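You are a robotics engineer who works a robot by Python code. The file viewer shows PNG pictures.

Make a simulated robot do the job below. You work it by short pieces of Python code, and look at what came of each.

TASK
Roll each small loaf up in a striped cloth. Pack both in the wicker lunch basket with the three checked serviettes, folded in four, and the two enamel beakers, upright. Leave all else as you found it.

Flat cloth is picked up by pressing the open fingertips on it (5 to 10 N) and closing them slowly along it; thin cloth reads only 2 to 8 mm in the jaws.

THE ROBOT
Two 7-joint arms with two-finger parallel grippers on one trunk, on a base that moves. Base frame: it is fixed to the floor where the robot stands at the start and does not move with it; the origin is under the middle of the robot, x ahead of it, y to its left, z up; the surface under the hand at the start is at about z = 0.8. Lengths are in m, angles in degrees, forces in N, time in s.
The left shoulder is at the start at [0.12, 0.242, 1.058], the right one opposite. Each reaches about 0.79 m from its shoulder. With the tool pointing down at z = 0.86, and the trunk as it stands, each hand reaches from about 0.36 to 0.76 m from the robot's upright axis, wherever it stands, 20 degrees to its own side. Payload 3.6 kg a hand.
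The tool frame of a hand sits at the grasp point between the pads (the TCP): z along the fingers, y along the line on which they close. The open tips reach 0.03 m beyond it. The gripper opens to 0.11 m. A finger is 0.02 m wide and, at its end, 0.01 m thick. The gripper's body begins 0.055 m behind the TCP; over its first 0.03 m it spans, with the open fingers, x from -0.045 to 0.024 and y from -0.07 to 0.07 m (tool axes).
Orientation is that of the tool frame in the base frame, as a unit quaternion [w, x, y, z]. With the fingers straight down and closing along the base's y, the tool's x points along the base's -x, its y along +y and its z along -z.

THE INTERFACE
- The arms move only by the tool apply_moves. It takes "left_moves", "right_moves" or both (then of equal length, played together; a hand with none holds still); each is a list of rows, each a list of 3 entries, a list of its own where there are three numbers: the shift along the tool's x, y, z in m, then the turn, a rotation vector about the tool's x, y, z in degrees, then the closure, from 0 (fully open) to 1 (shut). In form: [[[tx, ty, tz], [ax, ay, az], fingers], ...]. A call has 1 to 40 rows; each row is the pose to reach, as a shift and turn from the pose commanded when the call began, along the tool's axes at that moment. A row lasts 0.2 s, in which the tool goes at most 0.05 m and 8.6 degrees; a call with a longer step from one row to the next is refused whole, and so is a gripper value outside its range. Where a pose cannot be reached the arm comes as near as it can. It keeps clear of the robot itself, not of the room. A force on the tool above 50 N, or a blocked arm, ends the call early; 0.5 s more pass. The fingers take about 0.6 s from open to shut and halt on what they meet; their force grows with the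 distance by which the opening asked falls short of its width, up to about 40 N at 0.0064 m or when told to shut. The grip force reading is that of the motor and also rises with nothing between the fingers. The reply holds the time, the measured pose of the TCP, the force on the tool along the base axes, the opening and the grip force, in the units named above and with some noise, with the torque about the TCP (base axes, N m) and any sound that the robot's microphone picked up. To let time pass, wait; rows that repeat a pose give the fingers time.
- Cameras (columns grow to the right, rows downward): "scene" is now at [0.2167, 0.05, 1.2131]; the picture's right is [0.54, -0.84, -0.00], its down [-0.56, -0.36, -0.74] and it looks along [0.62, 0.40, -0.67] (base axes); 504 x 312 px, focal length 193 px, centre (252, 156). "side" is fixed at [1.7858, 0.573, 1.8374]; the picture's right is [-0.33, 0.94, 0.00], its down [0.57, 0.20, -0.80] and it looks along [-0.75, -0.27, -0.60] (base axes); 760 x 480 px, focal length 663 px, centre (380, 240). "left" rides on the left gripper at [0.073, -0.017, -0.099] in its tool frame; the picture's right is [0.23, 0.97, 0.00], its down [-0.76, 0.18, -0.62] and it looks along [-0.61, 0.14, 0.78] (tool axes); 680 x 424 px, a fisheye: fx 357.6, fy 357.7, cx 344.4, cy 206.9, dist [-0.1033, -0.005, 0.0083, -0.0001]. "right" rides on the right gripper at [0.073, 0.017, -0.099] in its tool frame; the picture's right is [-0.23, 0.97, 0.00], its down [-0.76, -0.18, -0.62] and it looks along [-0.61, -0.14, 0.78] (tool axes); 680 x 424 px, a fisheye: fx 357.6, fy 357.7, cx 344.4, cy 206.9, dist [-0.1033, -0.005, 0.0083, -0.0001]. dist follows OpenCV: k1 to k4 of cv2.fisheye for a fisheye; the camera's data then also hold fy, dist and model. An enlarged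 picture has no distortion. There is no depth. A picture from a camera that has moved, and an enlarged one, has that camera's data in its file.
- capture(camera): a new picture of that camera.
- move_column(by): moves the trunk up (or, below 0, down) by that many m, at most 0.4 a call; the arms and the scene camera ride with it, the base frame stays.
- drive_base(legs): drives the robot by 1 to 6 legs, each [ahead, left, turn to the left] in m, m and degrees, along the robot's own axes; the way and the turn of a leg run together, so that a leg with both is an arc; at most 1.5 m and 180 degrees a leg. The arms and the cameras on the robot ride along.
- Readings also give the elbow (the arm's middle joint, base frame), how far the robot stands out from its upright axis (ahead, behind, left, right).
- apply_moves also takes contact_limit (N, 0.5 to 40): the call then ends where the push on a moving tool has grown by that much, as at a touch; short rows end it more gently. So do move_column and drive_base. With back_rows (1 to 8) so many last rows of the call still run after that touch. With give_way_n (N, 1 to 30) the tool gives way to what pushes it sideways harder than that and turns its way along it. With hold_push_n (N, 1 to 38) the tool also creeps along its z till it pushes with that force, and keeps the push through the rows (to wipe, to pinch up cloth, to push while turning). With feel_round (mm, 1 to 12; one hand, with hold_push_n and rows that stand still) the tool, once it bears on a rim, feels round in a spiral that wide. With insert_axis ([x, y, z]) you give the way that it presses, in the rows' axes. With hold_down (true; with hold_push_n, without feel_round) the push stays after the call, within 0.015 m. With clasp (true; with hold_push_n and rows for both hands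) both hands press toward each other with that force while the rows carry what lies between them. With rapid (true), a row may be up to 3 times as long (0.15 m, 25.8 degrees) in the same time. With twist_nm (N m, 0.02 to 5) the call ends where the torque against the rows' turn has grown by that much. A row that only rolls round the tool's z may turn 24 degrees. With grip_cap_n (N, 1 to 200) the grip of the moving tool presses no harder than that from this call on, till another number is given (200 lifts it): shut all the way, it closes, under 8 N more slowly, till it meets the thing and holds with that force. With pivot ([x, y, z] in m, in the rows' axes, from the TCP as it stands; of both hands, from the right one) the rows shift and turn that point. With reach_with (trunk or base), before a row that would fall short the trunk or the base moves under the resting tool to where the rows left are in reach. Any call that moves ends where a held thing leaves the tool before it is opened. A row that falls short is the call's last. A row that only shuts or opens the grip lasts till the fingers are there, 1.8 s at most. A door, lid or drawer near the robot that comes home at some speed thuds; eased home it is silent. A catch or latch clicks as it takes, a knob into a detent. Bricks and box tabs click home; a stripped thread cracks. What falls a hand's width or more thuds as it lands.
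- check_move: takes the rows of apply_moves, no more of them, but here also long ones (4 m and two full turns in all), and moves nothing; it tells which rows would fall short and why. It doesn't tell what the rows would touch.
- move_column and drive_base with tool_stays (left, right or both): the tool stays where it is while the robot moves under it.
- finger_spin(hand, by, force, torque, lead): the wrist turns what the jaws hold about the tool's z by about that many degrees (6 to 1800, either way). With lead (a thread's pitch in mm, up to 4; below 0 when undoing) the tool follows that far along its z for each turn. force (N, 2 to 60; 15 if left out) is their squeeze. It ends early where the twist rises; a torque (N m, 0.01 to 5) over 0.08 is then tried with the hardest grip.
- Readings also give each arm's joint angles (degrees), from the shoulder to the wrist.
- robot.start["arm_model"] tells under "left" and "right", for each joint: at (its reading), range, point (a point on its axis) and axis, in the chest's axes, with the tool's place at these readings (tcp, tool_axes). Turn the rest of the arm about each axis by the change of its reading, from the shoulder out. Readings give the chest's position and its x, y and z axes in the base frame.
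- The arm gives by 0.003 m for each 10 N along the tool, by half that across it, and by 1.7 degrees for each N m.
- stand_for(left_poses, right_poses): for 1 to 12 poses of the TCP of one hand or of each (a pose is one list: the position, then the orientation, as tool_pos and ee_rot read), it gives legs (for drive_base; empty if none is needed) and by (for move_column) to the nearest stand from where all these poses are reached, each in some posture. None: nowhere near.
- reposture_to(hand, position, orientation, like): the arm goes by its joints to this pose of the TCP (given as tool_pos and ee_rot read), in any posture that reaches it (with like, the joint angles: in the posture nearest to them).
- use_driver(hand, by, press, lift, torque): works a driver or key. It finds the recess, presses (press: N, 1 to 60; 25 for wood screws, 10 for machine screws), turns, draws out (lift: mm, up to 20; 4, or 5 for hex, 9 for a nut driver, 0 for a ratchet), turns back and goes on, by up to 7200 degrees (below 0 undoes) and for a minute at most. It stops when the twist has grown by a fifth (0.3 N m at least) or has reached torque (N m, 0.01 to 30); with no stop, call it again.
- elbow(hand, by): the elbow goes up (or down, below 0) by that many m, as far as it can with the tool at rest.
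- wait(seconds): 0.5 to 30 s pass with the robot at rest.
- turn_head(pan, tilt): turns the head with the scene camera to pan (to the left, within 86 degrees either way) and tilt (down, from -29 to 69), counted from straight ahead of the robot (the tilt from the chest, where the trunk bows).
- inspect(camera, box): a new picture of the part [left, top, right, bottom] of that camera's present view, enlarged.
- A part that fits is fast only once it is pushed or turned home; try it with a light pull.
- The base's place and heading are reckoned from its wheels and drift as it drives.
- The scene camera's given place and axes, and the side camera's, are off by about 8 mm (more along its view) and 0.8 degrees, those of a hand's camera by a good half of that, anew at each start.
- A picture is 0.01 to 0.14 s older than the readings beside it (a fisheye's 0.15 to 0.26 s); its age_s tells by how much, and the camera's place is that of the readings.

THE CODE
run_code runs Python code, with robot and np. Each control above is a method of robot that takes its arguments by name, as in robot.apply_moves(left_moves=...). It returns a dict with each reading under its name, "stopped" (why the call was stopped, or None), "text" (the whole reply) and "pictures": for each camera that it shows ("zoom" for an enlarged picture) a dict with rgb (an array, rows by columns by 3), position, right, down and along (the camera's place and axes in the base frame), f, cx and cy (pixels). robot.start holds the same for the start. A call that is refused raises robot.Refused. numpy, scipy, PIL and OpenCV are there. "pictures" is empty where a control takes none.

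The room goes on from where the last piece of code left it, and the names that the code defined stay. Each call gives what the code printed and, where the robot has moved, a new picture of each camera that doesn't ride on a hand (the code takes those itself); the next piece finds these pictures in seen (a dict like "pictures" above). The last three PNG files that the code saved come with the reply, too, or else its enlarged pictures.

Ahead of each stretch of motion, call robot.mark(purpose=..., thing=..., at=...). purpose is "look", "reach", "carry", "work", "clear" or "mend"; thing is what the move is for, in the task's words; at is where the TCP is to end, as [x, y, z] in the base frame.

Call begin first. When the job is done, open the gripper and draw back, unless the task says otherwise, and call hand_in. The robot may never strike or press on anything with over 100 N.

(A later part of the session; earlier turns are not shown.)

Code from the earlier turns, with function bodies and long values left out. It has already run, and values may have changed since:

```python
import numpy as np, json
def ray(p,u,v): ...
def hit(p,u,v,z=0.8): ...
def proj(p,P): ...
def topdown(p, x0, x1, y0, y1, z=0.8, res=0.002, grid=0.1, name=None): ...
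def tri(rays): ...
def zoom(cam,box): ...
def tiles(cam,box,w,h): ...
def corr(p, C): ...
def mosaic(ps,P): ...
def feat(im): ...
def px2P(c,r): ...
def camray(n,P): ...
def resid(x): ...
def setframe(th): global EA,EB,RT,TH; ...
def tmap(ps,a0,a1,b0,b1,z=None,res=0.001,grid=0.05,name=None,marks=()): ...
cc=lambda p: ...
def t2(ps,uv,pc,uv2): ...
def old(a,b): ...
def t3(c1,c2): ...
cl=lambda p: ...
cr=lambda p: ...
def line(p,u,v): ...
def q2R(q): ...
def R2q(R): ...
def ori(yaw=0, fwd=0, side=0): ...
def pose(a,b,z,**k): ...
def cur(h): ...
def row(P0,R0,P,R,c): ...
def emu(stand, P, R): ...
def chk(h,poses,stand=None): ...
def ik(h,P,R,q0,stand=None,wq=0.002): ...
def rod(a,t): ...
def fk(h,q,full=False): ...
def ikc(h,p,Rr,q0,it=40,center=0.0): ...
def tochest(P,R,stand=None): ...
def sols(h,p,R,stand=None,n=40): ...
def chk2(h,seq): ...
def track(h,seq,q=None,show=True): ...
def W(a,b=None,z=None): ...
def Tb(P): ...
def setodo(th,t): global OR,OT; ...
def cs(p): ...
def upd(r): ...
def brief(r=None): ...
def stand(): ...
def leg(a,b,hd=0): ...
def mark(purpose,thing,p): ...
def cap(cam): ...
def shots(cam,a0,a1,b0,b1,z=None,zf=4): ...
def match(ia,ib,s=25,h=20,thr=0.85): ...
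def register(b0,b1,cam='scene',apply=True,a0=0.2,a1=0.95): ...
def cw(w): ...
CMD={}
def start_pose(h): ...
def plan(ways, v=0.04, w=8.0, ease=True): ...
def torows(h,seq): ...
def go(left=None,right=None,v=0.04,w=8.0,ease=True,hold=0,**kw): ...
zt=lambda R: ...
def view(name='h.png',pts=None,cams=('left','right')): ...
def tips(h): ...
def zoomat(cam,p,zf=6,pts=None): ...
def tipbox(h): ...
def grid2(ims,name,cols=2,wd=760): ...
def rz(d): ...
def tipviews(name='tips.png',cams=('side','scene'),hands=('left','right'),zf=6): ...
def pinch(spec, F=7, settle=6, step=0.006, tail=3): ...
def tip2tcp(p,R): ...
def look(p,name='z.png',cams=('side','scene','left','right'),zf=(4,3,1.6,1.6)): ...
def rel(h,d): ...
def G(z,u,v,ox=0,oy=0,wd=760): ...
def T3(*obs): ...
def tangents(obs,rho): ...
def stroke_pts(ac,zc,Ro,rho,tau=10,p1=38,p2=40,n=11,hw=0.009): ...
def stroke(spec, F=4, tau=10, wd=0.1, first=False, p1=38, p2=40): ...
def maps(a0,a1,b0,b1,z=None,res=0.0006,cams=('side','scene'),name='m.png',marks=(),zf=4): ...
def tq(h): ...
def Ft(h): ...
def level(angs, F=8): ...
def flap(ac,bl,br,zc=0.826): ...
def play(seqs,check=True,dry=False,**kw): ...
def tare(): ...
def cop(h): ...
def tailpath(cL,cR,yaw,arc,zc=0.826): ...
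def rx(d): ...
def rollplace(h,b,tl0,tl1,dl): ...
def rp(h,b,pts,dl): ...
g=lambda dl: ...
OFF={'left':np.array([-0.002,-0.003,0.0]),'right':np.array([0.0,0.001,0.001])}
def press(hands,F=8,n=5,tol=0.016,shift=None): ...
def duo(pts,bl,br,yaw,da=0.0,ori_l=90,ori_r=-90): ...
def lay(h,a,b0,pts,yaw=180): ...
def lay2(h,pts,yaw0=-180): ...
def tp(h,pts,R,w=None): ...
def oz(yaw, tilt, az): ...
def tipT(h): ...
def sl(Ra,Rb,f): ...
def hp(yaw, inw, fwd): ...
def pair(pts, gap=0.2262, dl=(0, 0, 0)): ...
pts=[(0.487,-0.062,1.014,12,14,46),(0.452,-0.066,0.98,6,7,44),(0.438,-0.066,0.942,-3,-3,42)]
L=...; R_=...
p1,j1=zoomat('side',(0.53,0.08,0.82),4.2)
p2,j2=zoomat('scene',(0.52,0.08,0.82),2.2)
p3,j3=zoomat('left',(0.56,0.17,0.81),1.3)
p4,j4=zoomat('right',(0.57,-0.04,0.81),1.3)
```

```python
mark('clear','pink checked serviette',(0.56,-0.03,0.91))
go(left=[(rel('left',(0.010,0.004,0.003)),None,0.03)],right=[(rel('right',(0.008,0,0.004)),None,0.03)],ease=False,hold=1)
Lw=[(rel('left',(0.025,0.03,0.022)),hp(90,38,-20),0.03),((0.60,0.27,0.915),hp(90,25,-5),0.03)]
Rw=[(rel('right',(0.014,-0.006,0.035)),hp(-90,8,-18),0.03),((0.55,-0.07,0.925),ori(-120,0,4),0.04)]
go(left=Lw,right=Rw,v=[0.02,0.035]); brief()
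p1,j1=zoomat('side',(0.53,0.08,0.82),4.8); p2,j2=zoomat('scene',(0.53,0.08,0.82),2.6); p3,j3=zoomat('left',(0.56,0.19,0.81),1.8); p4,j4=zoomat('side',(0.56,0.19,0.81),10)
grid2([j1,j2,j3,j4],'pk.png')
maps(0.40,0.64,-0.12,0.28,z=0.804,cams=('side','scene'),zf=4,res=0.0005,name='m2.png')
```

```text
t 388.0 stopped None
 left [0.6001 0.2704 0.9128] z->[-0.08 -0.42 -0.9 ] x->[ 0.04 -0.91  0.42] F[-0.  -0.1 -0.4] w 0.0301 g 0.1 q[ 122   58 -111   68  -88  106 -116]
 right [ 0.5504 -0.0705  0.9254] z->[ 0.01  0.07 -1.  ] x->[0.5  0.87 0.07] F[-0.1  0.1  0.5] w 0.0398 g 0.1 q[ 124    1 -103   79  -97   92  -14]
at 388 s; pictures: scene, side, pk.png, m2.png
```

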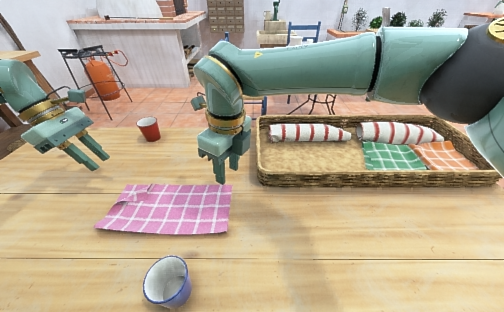

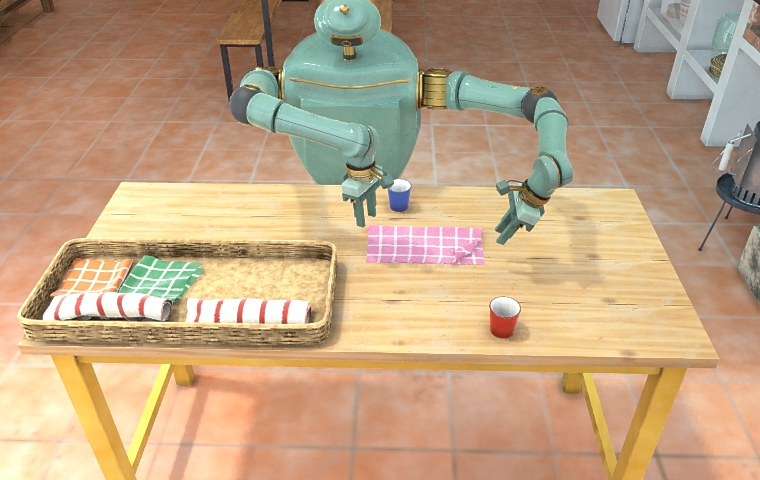

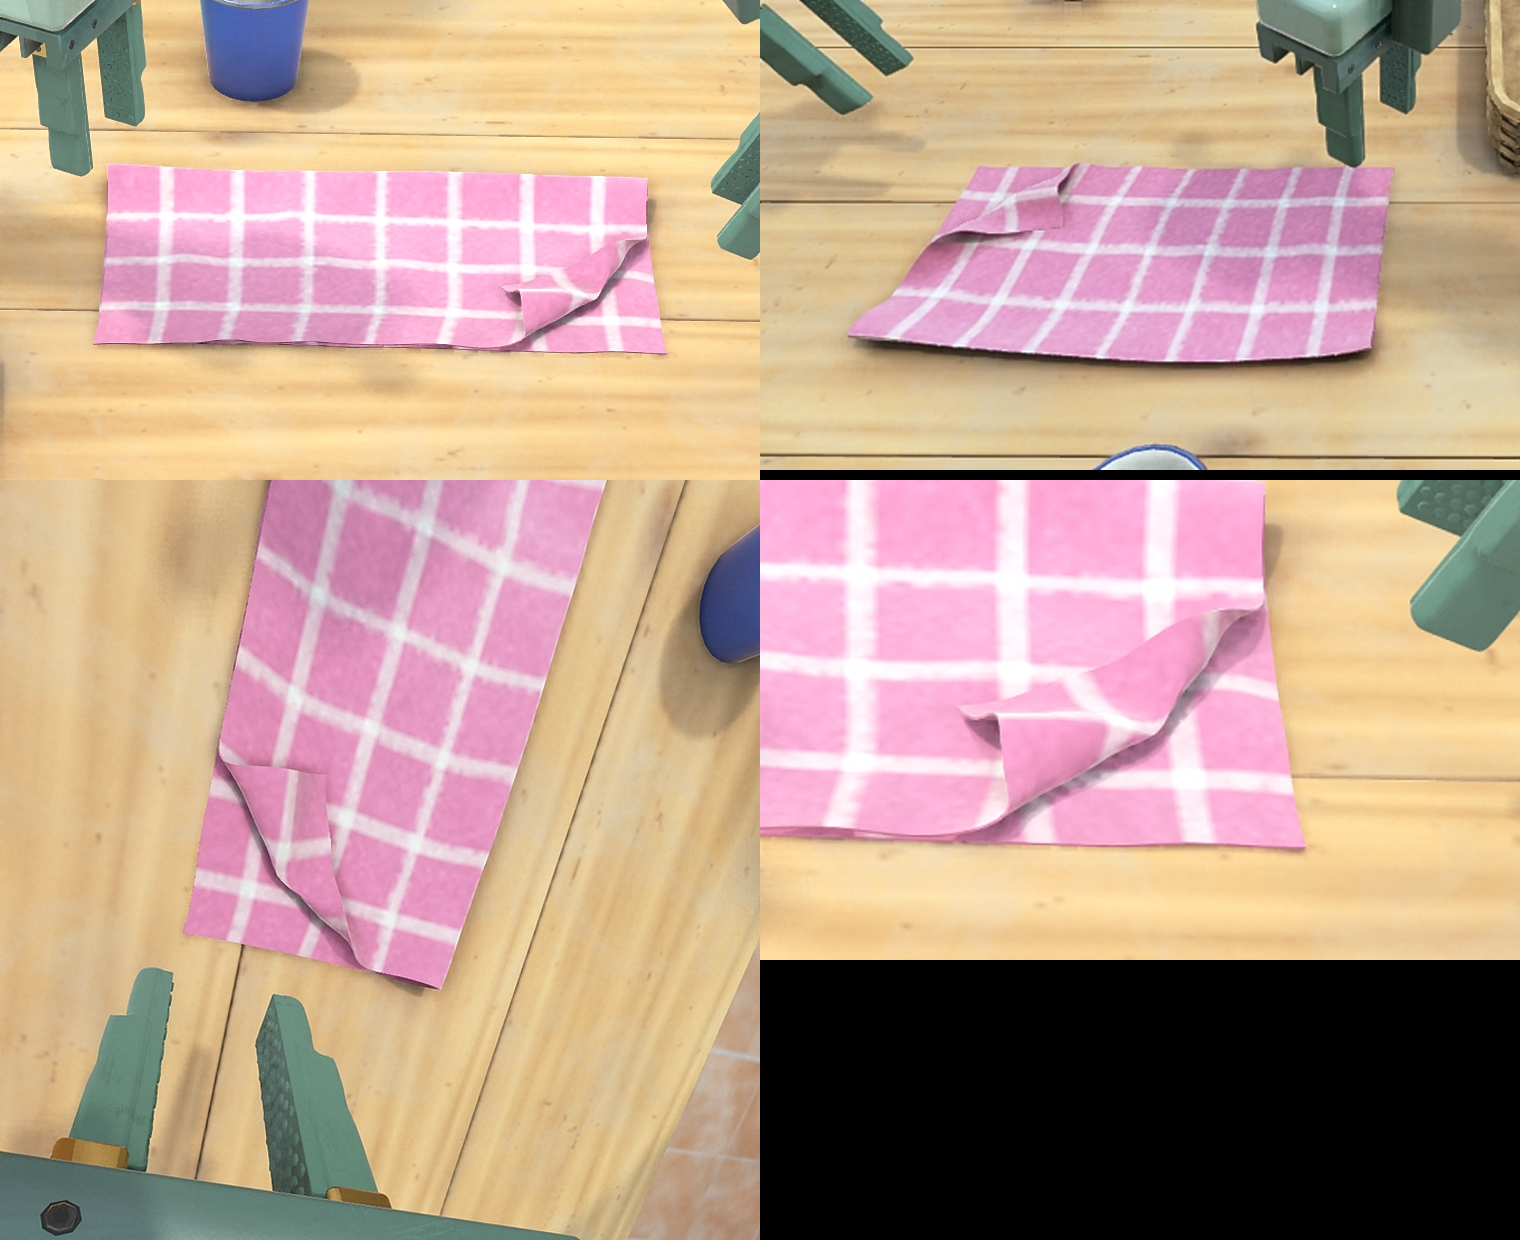

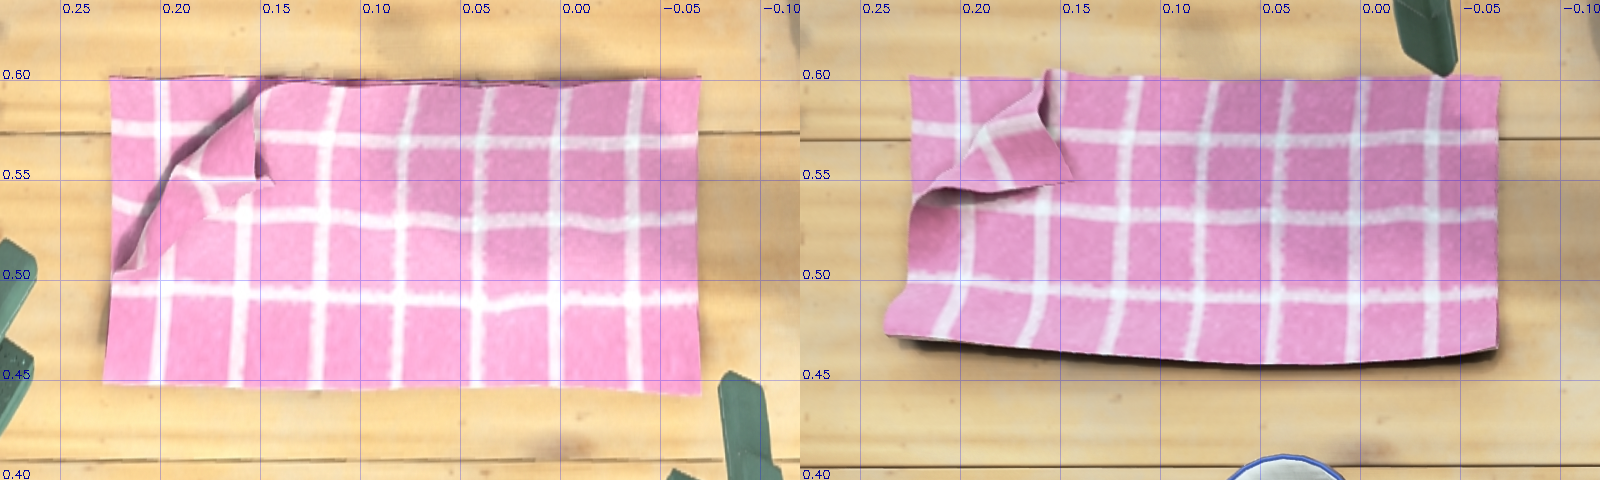

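```python
for n,s,c in [('tip',(960,707),(1064,229)),('ridge hem',(1000,716),(1057,185)),('cross',(1115,720),(1007,197)),('DA line',(1075,673),(1017,232)),('DA line2',(1215,615),(948,234)),('flat x',(858,668),(1093,247)),('flat y',(857,764),(1114,202))]:
    print(n,T3(G(p4,*s,760,480),G(p2,*c,760)))
print('crease mid',T3(G(p1,382,173),G(p2,1100,359,760)),'crease r',T3(G(p1,166,167),G(p2,1313,353,760)),'crease l',T3(G(p1,598,177),G(p2,905,343,760)))
```

```text
tip (array([0.5485, 0.1429, 0.8042]), array([0.0006, 0.0006]))
ridge hem (array([0.572 , 0.1511, 0.8203]), array([0.0001, 0.0001]))
cross (array([0.5655, 0.1817, 0.8155]), array([0.0014, 0.0014]))
DA line (array([0.5421, 0.1705, 0.8097]), array([0.0021, 0.0021]))
DA line2 (array([0.5323, 0.2055, 0.8209]), array([0.0025, 0.0025]))
flat x (array([0.534 , 0.1177, 0.805 ]), array([0.0004, 0.0004]))
flat y (array([0.571 , 0.117 , 0.8038]), array([0.0005, 0.0005]))
crease mid (array([0.4563, 0.0817, 0.8103]), array([0.0001, 0.0001])) crease r (array([ 0.4585, -0.0375,  0.8139]), array([0., 0.])) crease l (array([0.4637, 0.1973, 0.8132]), array([0.0029, 0.0029]))
at 388 s; pictures: none, as the robot has not moved
```

```python
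Rb=ori(135,0,0)
pts=[(0.535,0.175,0.862),(0.517,0.147,0.826),(0.520,0.150,0.8085),(0.545,0.177,0.808),(0.575,0.207,0.808),(0.606,0.238,0.8085),(0.63,0.255,0.85),(0.66,0.26,0.90)]
P=tp('left',pts,Rb,0.0); P[0]=(P[0][0],ori(125,0,-5),0.0); P[-1]=(P[-1][0],oz(160,15,0),0.03)
go(left=P,dry=True)
mark('work','pink checked serviette',P[5][0])
go(left=P,v=[0.04,0.022,0.010,0.012,0.012,0.014,0.03,0.035]); brief()
p1,j1=zoomat('side',(0.53,0.08,0.82),4.8); p2,j2=zoomat('scene',(0.53,0.08,0.82),2.6)
grid2([j1,j2],'pk.png')
maps(0.40,0.64,-0.12,0.28,z=0.804,cams=('side','scene'),zf=4,res=0.0005,name='m2.png')
```

```text
16 rows every row is in reach
t 393.5 stopped None
 left [0.6635 0.2677 0.9282] z->[ 0.26 -0.   -0.97] x->[ 0.91 -0.34  0.24] F[-0.2 -0.2 -0.4] w 0.0300 g 0.0 q[ 124   55 -108   79 -111   89  -23]
 right [ 0.5504 -0.0703  0.9252] z->[ 0.    0.07 -1.  ] x->[0.49 0.87 0.06] F[-0.2  0.1  0.7] w 0.0398 g 0.0 q[ 124    1 -103   78  -96   92  -15]
at 394 s; pictures: scene, side, pk.png, m2.png
```

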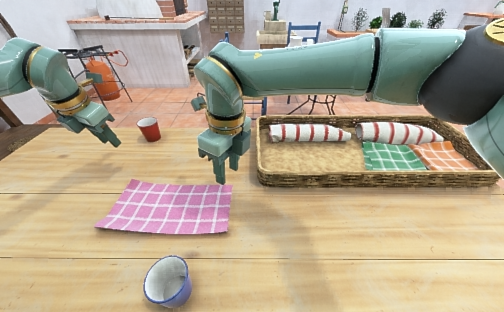

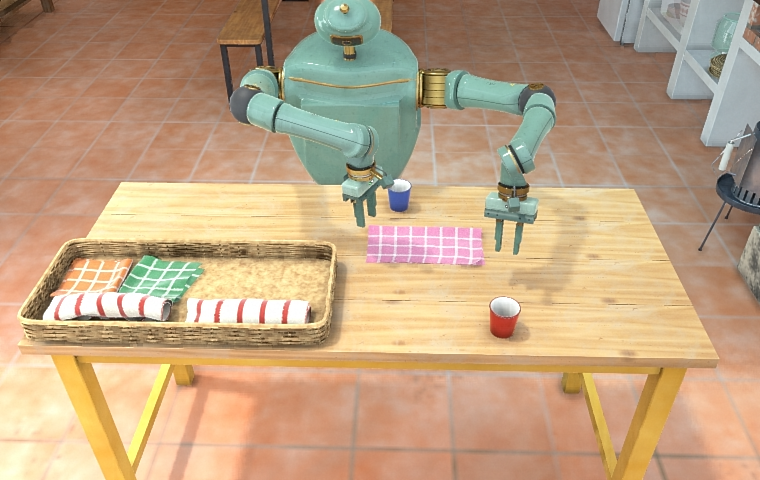

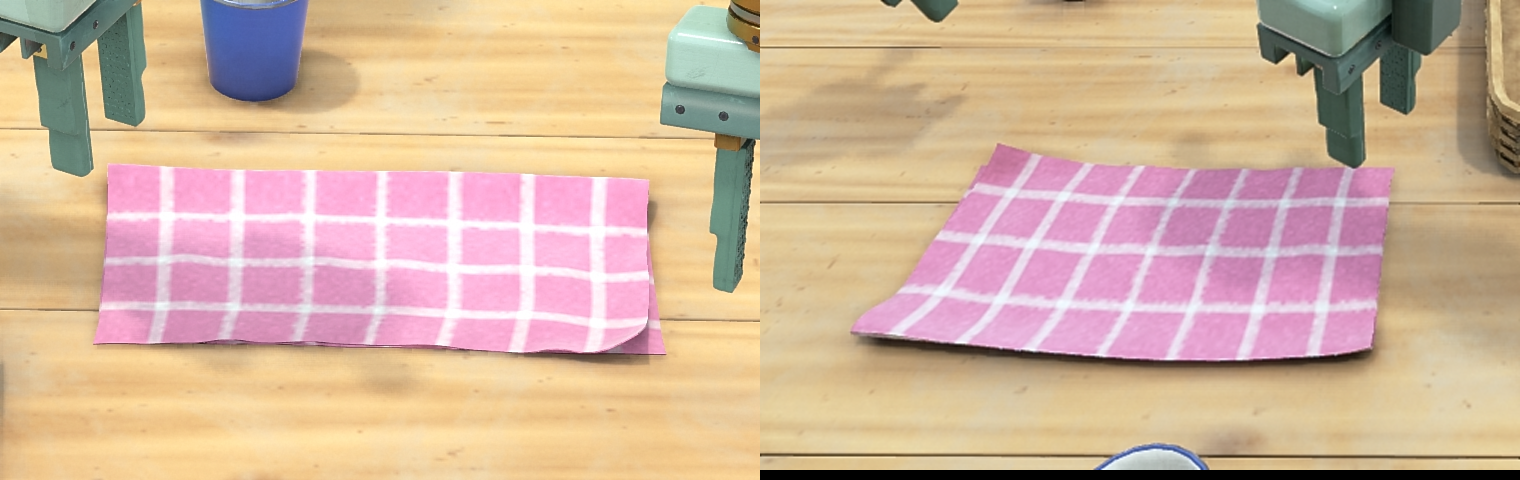

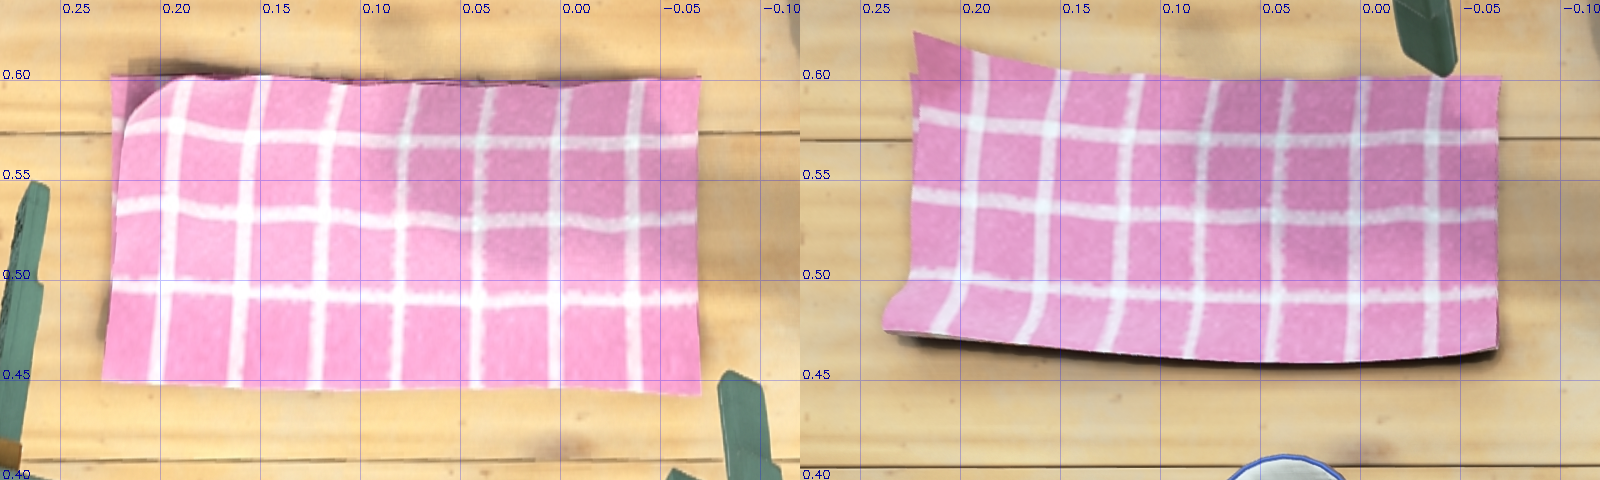

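```python
p=np.array([0.525,0.078,0.842])-OFF['right']; Rr=rx(0.05)@ori(-180)
Rw=[((0.535,0.03,0.895),ori(-160,0,3),0.052),(p+[0.001,-0.003,0.018],Rr,0.052),(p,Rr,0.052)]
track('right',[(None,p_,R) for p_,R,w in Rw]+[(None,(0.525,0.075,0.92),Rr),(None,(0.53,0.05,1.0),ori(-180,0,4)),(None,(0.56,-0.03,1.05),ori(-180,0,6))])
go(right=Rw,dry=True)
mark('reach','pink checked serviette',p)
go(right=Rw,v=[0.04,0.03,0.02],hold=1); brief()
zz=tipviews(hands=('right',))
```

```text
[0.54 0.03 0.9 ] [ 114.  -18.  -97.   56. -108.  100.   23.] err 0.000 elbow [ 0.49 -0.11  1.1 ]
   [0.53 0.07 0.86] [ 109.  -23.  -97.   51. -113.   98.   47.] err 0.025 elbow [ 0.47 -0.09  1.07]
   [0.52 0.08 0.84] [ 107.  -23.  -99.   52. -113.   95.   49.] err 0.027 elbow [ 0.47 -0.09  1.06]
   [0.52 0.08 0.92] [ 116.  -23.  -94.   51. -110.  103.   44.] err 0.027 elbow [ 0.47 -0.09  1.11]
   [0.53 0.05 1.  ] [ 125.  -23.  -91.   46. -107.  112.   33.] err 0.024 elbow [ 0.46 -0.1   1.15]
   [ 0.56 -0.03  1.05] [132.  -9. -94.  56. -99. 112.  29.] err 0.000 elbow [ 0.49 -0.16  1.19]
9 rows right hand would fall short: row 7, 8, 9 (row 7: joint 2 at its end (1 is at the shoulder); short by 0.012 m and 4.0 degrees; no clear posture reaches the last pose from here; it does with the base 0.071 m ahead and 0.071 to the left; it does with the tool turned by [14.0, 5.0, 0.0] degrees about the base axes; with reach_with the robot looks for a place from which the rows are in reach)
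Traceback (most recent call last):
  File "code138", line 6, in <module>
    go(right=Rw,v=[0.04,0.03,0.02],hold=1); brief()
    ~~^^^^^^^^^^^^^^^^^^^^^^^^^^^^^^^^^^^^
  File "code16", line 57, in go
    return play(sq,**kw)
  File "code40", line 10, in play
    if 'every row is in reach' not in t or 'fall short' in t: raise RuntimeError(t)
                                                              ^^^^^^^^^^^^^^^^^^^^^
RuntimeError: right hand would fall short: row 7, 8, 9, 10, 11 (row 7: joint 2 at its end (1 is at the shoulder); short by 0.006 m and 2.0 degrees; no clear posture reaches the last pose from here; it does with the base 0.071 m ahead and 0.071 to the left; it does with the tool turned by [14.0, 5.0, 0.0] degrees about the base axes; with reach_with the robot looks for a place from which the rows are in reach)
at 394 s; pictures: scene, side
```

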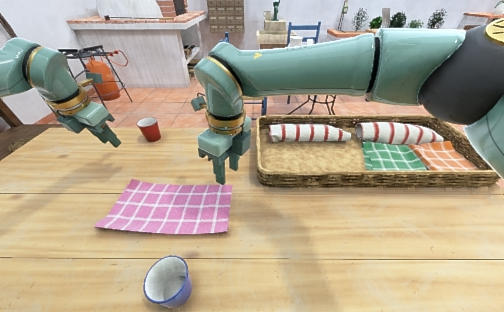

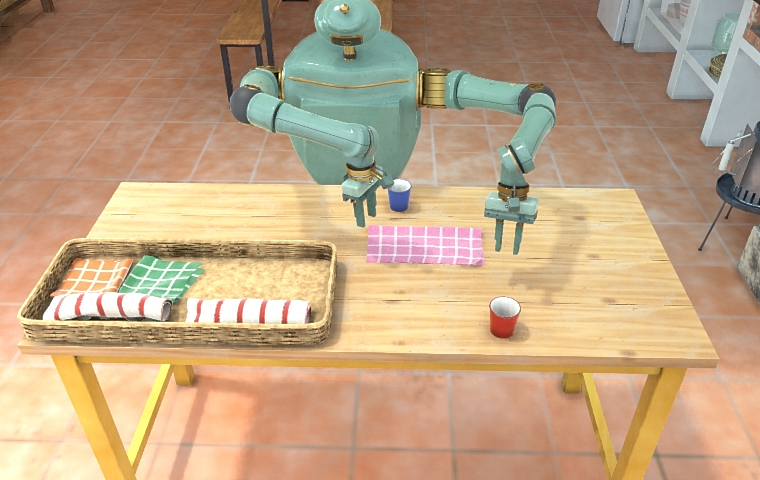

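```python
S=(0.019,-0.06,0)
track('right',[(S,(0.55,0.0,0.925),ori(-120,0,4)),(S,(0.525,0.078,0.834),ori(-180)),(S,(0.53,0.06,1.03),ori(-180,0,4)),(S,(0.66,-0.10,1.05),ori(-200,6,12)),(S,(0.685,-0.21,0.98),ori(-210,0,14)),(S,(0.688,-0.33,0.92),ori(-195,0,22)),(S,(0.688,-0.45,0.85),ori(-180,0,30))])
mark('reach','pink checked serviette',p)
r=upd(robot.drive_base(legs=[leg(0.019,-0.058)])); CMD.clear(); print(r['stopped'])
register(-0.55,0.35); print(stand()); brief()
p=np.array([0.525,0.078,0.842])-OFF['right']; Rr=rx(0.05)@ori(-180)
Rw=[((0.535,0.06,0.895),ori(-160,0,2),0.052),(p+[0.001,-0.002,0.018],Rr,0.052),(p,Rr,0.052)]
go(right=Rw,dry=True)
```

```text
[0.55 0.   0.92] [ 120.    3.  -98.   78. -104.   98.  -16.] err 0.000 elbow [ 0.54 -0.21  1.13]
   [0.52 0.08 0.83] [ 108.  -14. -101.   64. -112.   97.   48.] err 0.000 elbow [ 0.5  -0.13  1.07]
   [0.53 0.06 1.03] [131. -10. -94.  62. -99. 110.  36.] err 0.000 elbow [ 0.49 -0.16  1.19]
   [ 0.66 -0.1   1.05] [ 128.   11.  -96.   58. -101.  106.   35.] err 0.000 elbow [ 0.54 -0.26  1.17]
   [ 0.68 -0.21  0.98] [ 120.   22.  -97.   56. -100.  107.   30.] err 0.000 elbow [ 0.56 -0.32  1.13]
   [ 0.69 -0.33  0.92] [111.  37. -94.  54. -97. 103.  -0.] err 0.000 elbow [ 0.55 -0.39  1.08]
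   [ 0.69 -0.45  0.85] [102.  31. -93.  14. -95. 115. -55.] err 0.001 elbow [ 0.56 -0.36  1.04]
None
scene n 123 inl 50 rot -0.36 scale 1.0017 shift(table) [0.0033 0.0011] spread [0.05 0.23]
[ 0.01625334 -0.05791515  0.55675596]
t 394.9 stopped None
 left [0.6515 0.3504 0.9276] z->[ 0.26  0.   -0.97] x->[ 0.91 -0.33  0.24] F[ 0.2 -0.2 -0.1] w 0.0300 g 0.0 q[ 124   55 -109   79 -111   89  -23]
 right [0.5427 0.011  0.9251] z->[ 0.    0.07 -1.  ] x->[0.48 0.87 0.06] F[-0.3 -0.2  0.5] w 0.0398 g 0.1 q[ 124    1 -103   78  -96   92  -15]
10 rows every row is in reach
at 395 s; pictures: scene, side, 1647_zoom.png, 1648_zoom.png, 1649_zoom.png
```

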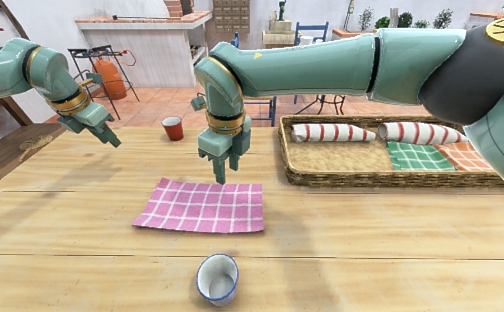

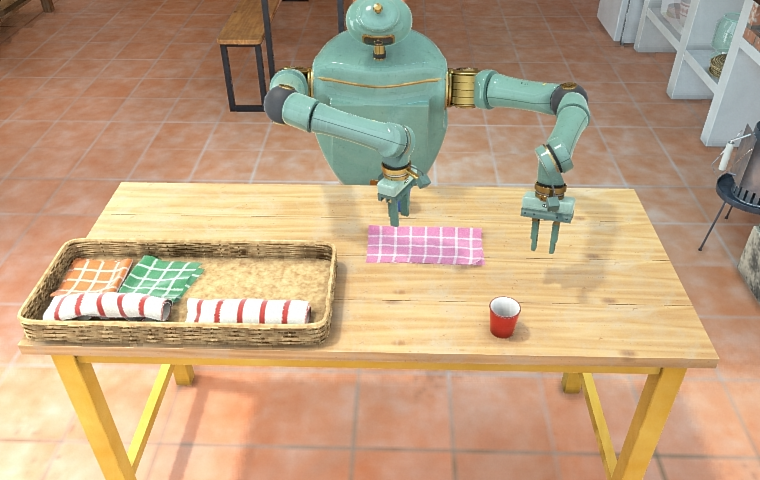

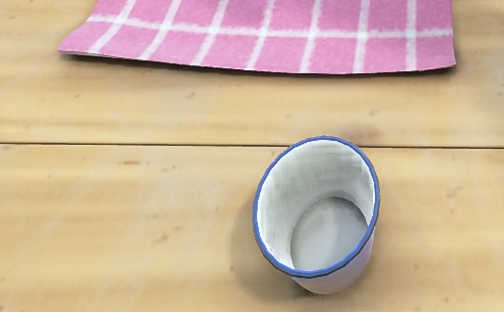

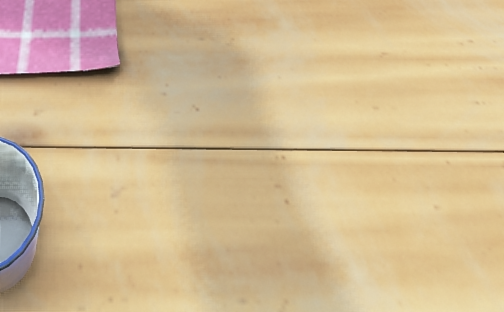

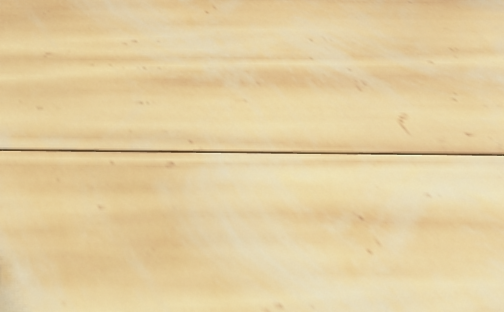

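```python
mark('reach','pink checked serviette',p)
go(right=Rw,v=[0.04,0.03,0.02],hold=1); brief()
zz=tipviews(hands=('right',))
maps(0.42,0.62,-0.10,0.26,z=0.804,cams=('side','scene'),zf=4,res=0.0005,name='m2.png')
```

```text
t 397.3 stopped None
 left [0.6515 0.3498 0.928 ] z->[ 0.26  0.   -0.97] x->[ 0.91 -0.33  0.24] F[-0.  -0.1 -0.2] w 0.0300 g 0.1 q[ 124   55 -109   79 -111   89  -23]
 right [0.5245 0.0761 0.8413] z->[ 0.  0. -1.] x->[ 1. -0.  0.] F[-0.3  0.2  0.5] w 0.0518 g 0.0 q[ 114  -14 -107   65 -102   91   50]
at 397 s; pictures: scene, side, tips.png, m2.png
```

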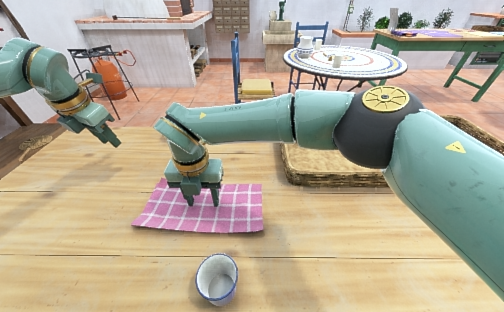

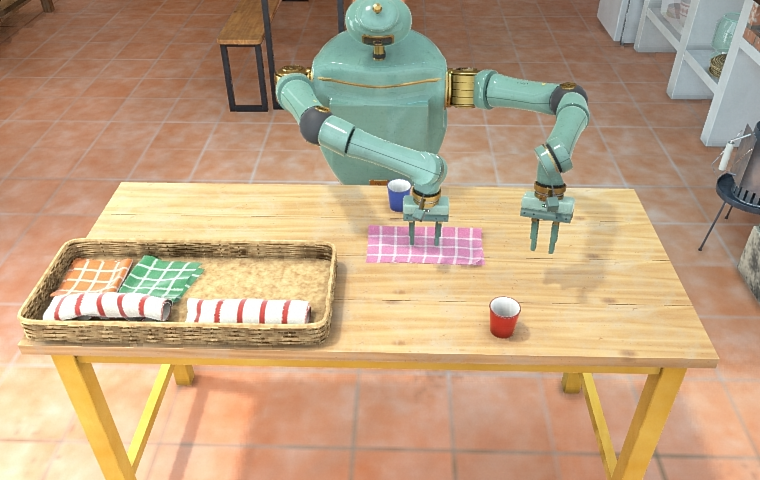

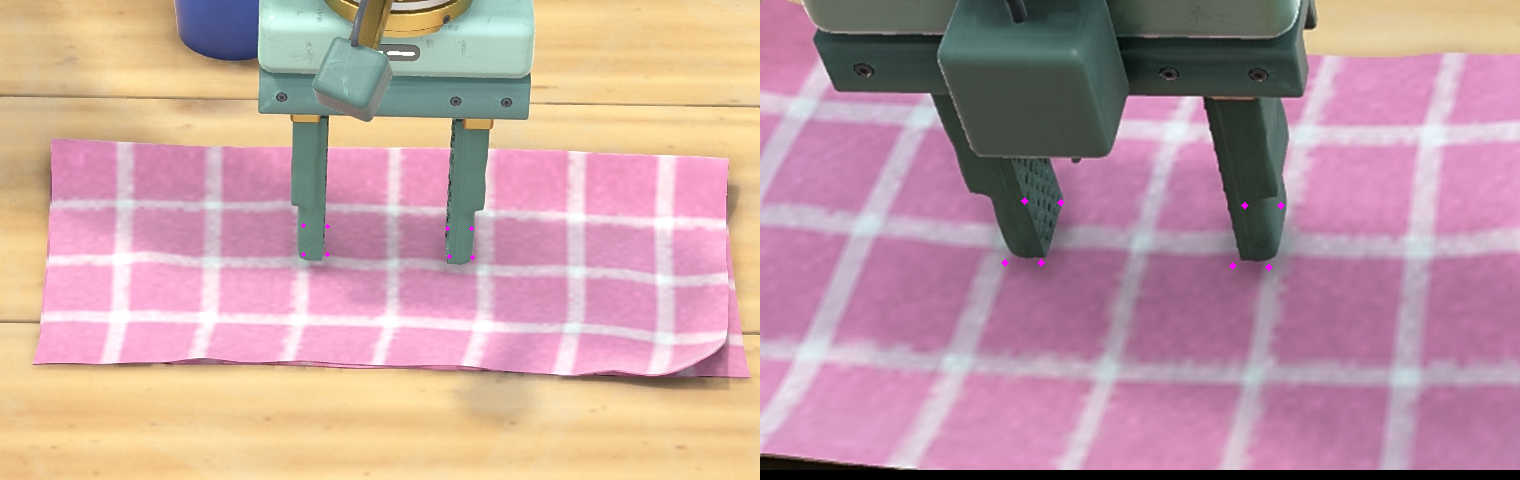

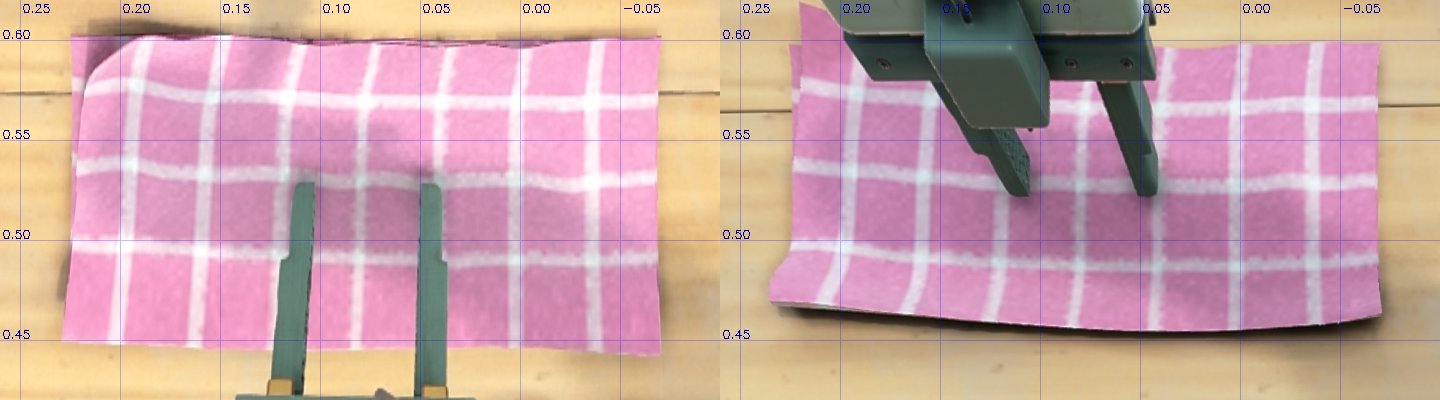

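```python
mark('work','pink checked serviette',(0.525,0.078,0.834))
tare(); ok=press(['right'],12,shift={'right':(-0.001,0.001,0)}); print(ok)
if ok:
    P0,R0=start_pose('right')
    play({'right':[(P0,R0,cw(w)) for w in (0.046,0.040,0.034,0.028)]},hold_push_n=12); brief()
maps(0.42,0.62,-0.10,0.26,z=0.804,cams=('side','scene'),zf=4,res=0.0005,name='m2.png')
look((0.56,0.078,0.81),cams=('side','right'),zf=(5,1.3))
```

```text
tare {'left': (array([ 0. , -0.1, -0.2]), array([0.03, 0.  , 0.  ])), 'right': (array([-0.3,  0.1,  0.5]), array([-0.01, -0.04,  0.  ]))}
cop {'right': (-0.0061, array([ 0.2, -2.1, 12.7]), array([ 0.003,  0.004, -1.   ]))}
True
t 399.9 stopped None
 left [0.6509 0.3495 0.9285] z->[ 0.26 -0.   -0.97] x->[ 0.91 -0.33  0.24] F[ 0.2 -0.4  0.1] w 0.0300 g 0.1 q[ 124   55 -109   79 -111   89  -23]
 right [0.5235 0.0775 0.8335] z->[ 0.    0.01 -1.  ] x->[ 1.   -0.01  0.  ] F[ 0.1 -0.6 11.7] w 0.0275 g 1.3 q[ 113  -14 -107   65 -102   90   50]
at 400 s; pictures: scene, side, m2.png, z.png
```

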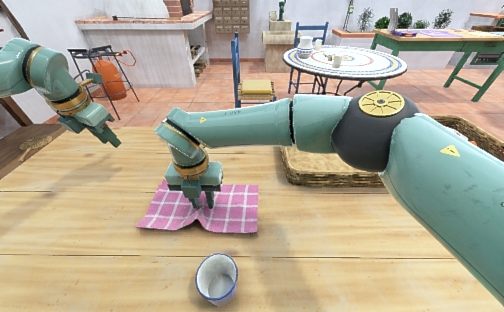

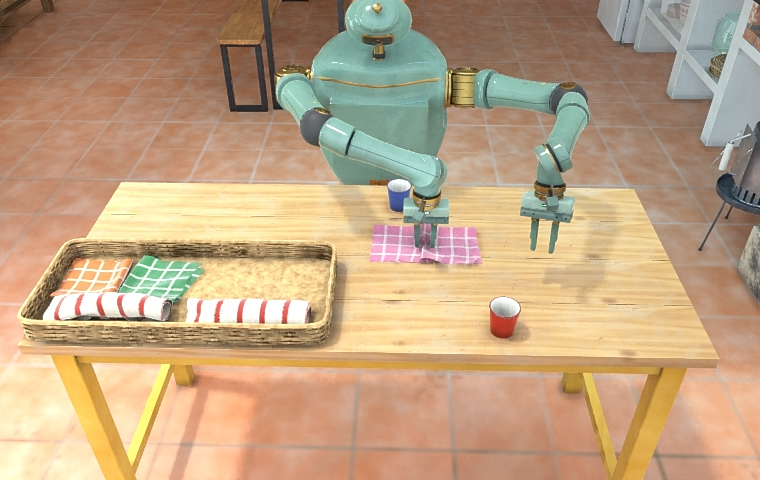

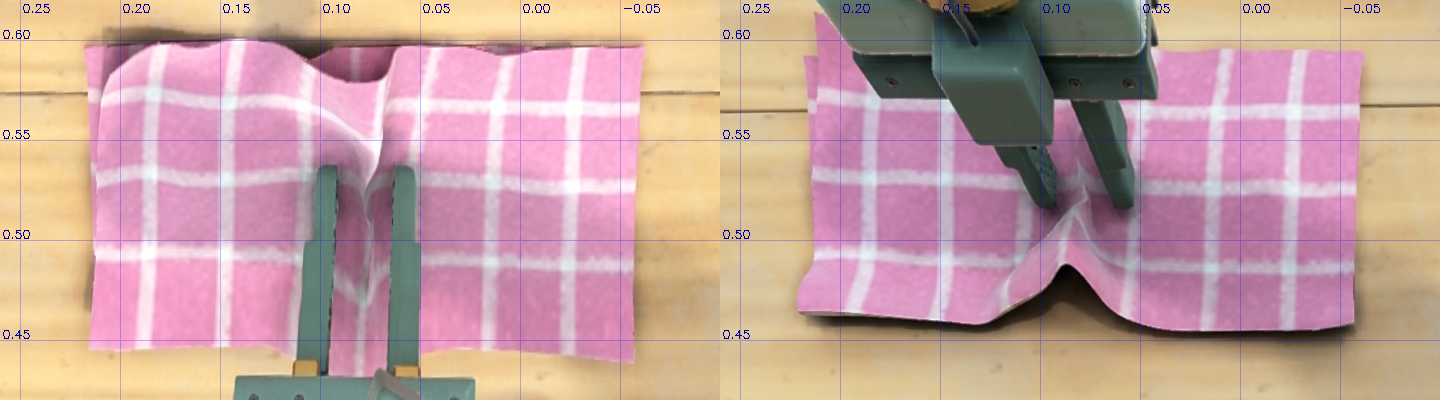

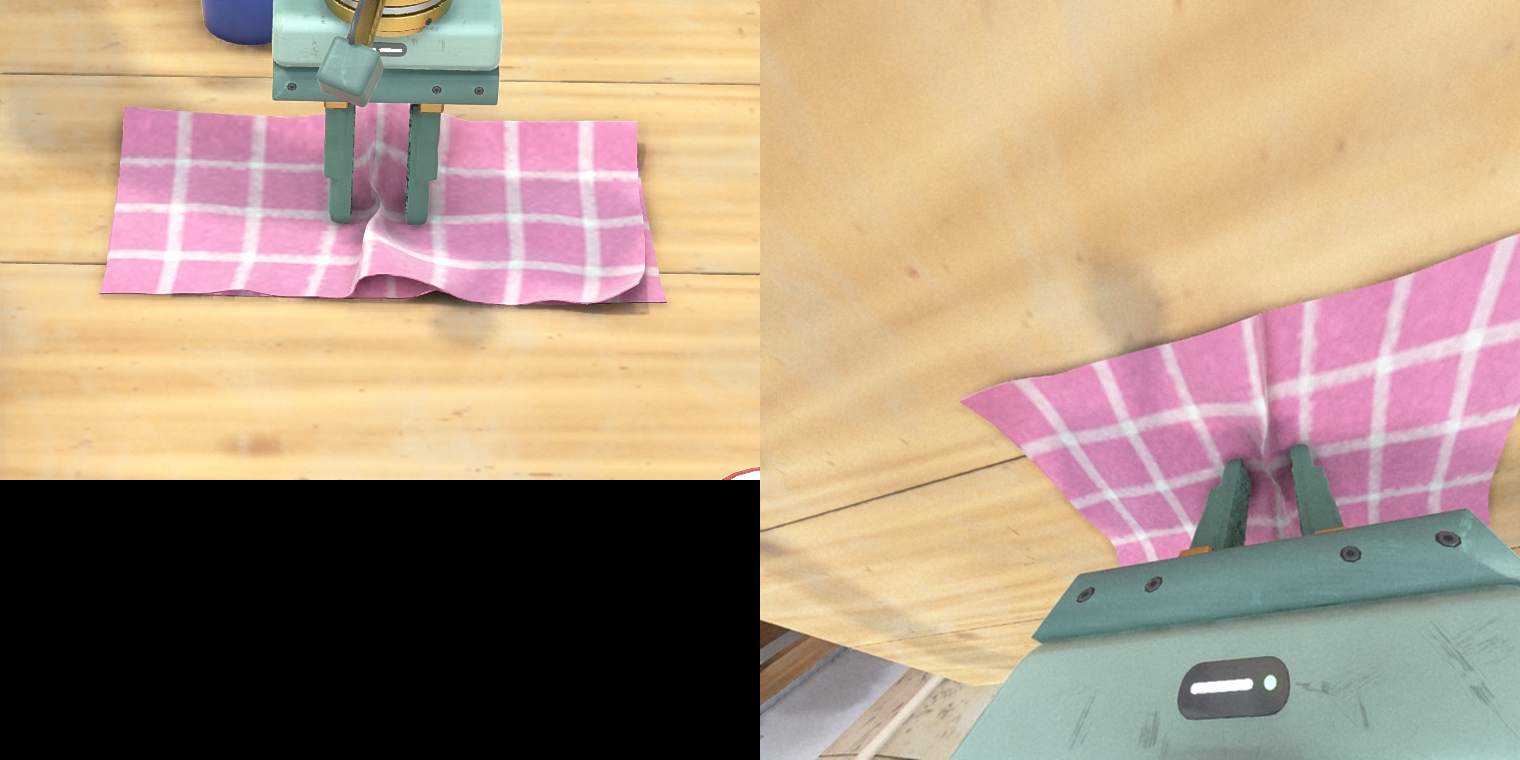

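```python
pinch({'right':(rel('right',(0,0,0)),(0,0,0))},F=12,settle=0); brief()
maps(0.42,0.62,-0.10,0.26,z=0.804,cams=('side','scene'),zf=4,res=0.0005,name='m2.png')
i0=zoomat('side',(0.55,0.078,0.81),6)[1]
go(right=[(rel('right',(0,0,0.04)),None,None)],v=0.018); brief()
grid2([i0,zoomat('side',(0.55,0.078,0.82),6)[1],zoomat('scene',(0.52,0.078,0.82),2.8)[1],zoomat('left',(0.55,0.078,0.82),3)[1]],'z.png')
```

```text
t 402.9 stopped None
 left [0.6504 0.3495 0.9287] z->[ 0.26 -0.   -0.97] x->[ 0.91 -0.33  0.24] F[ 0.2 -0.2 -0.1] w 0.0300 g 0.1 q[ 124   55 -109   79 -111   89  -23]
 right [0.5237 0.0777 0.8336] z->[ 0.    0.01 -1.  ] x->[1. 0. 0.] F[-1.  -0.1 13.4] w 0.0020 g 39.6 q[ 113  -14 -107   65 -102   90   50]
t 404.3 stopped None
 left [0.6516 0.3496 0.9279] z->[ 0.26 -0.   -0.97] x->[ 0.91 -0.33  0.24] F[ 0.1 -0.  -0.2] w 0.0300 g 0.1 q[ 124   55 -109   79 -111   89  -23]
 right [0.5238 0.0771 0.869 ] z->[ 0.    0.01 -1.  ] x->[ 1. -0.  0.] F[-0.4 -0.1  0.4] w 0.0020 g 41.0 q[ 117  -14 -105   66 -101   93   49]
at 404 s; pictures: scene, side, m2.png, z.png
```

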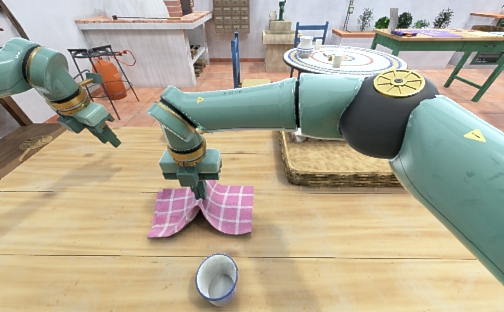

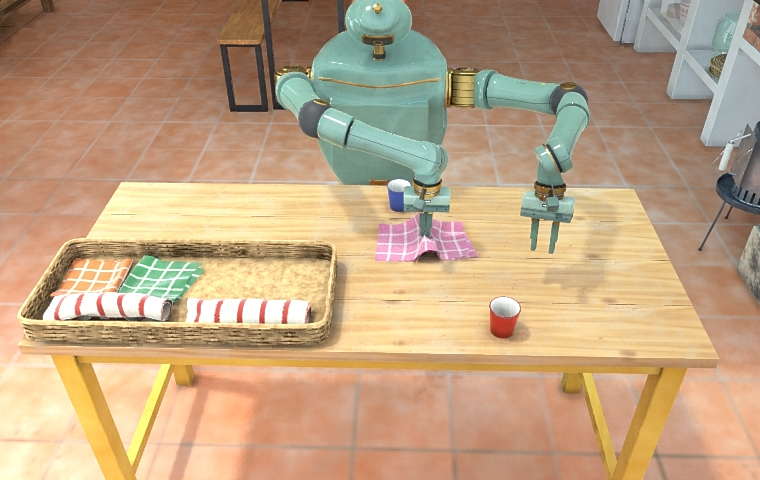

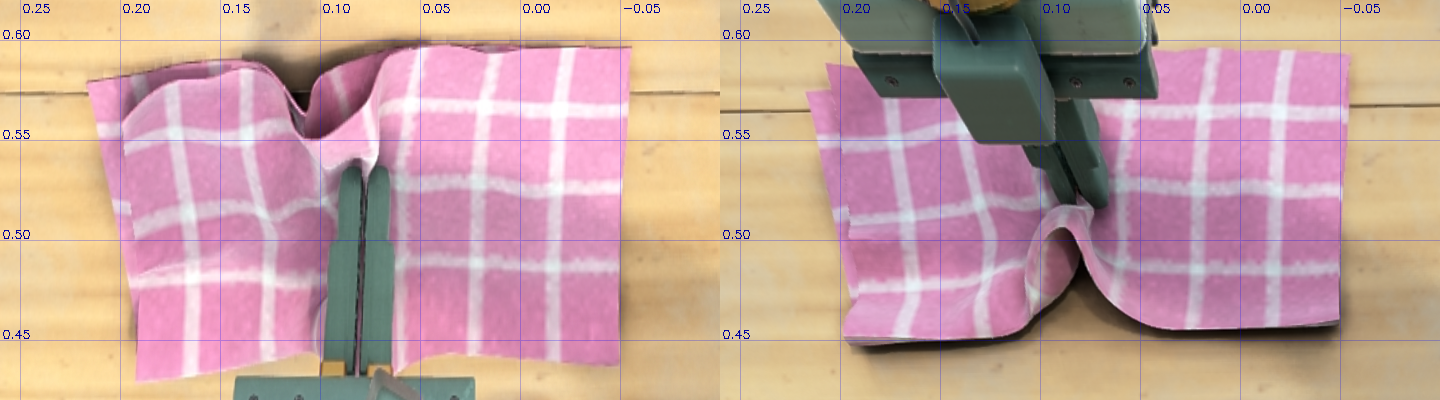

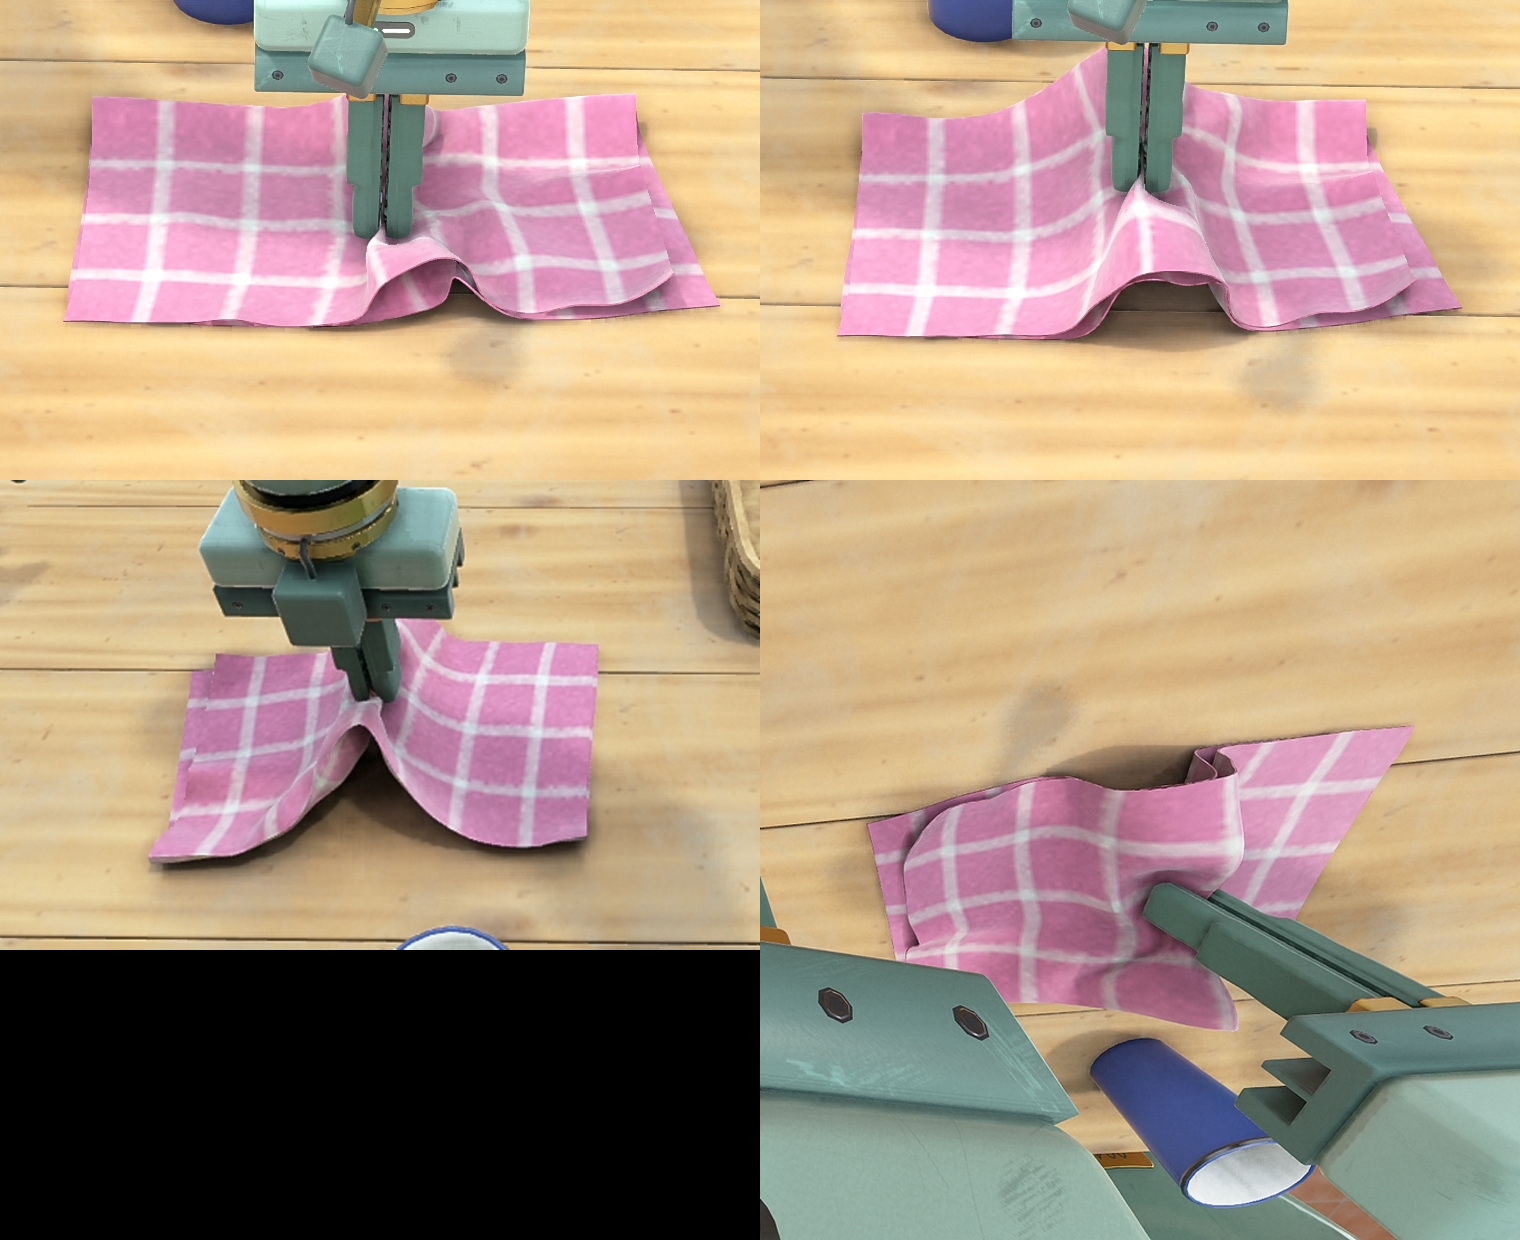

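```python
mark('carry','pink checked serviette',(0.55,0.065,1.01))
go(right=[((0.526,0.077,0.94),None,None),((0.55,0.065,1.01),None,None)],v=0.024,hold=1); brief()
z1,i1=zoomat('side',(0.55,0.065,0.92),6); z2,i2=zoomat('scene',(0.55,0.065,0.91),2.6); z3,i3=zoomat('right',(0.58,0.065,0.92),1.6); z4,i4=zoomat('left',(0.55,0.065,0.90),2.5)
grid2([i1,i2,i3,i4],'z.png')
```

```text
t 406.6 stopped None
 left [0.6516 0.3495 0.9279] z->[ 0.26  0.   -0.97] x->[ 0.91 -0.33  0.24] F[ 0.1 -0.1 -0.4] w 0.0300 g 0.1 q[ 124   55 -109   79 -111   89  -23]
 right [0.5495 0.0636 1.0089] z->[-0.    0.01 -1.  ] x->[ 1.  0. -0.] F[-0.4 -0.3  0.5] w 0.0020 g 39.5 q[ 132  -14 -103   53  -94  110   30]
at 407 s; pictures: scene, side, z.png
```

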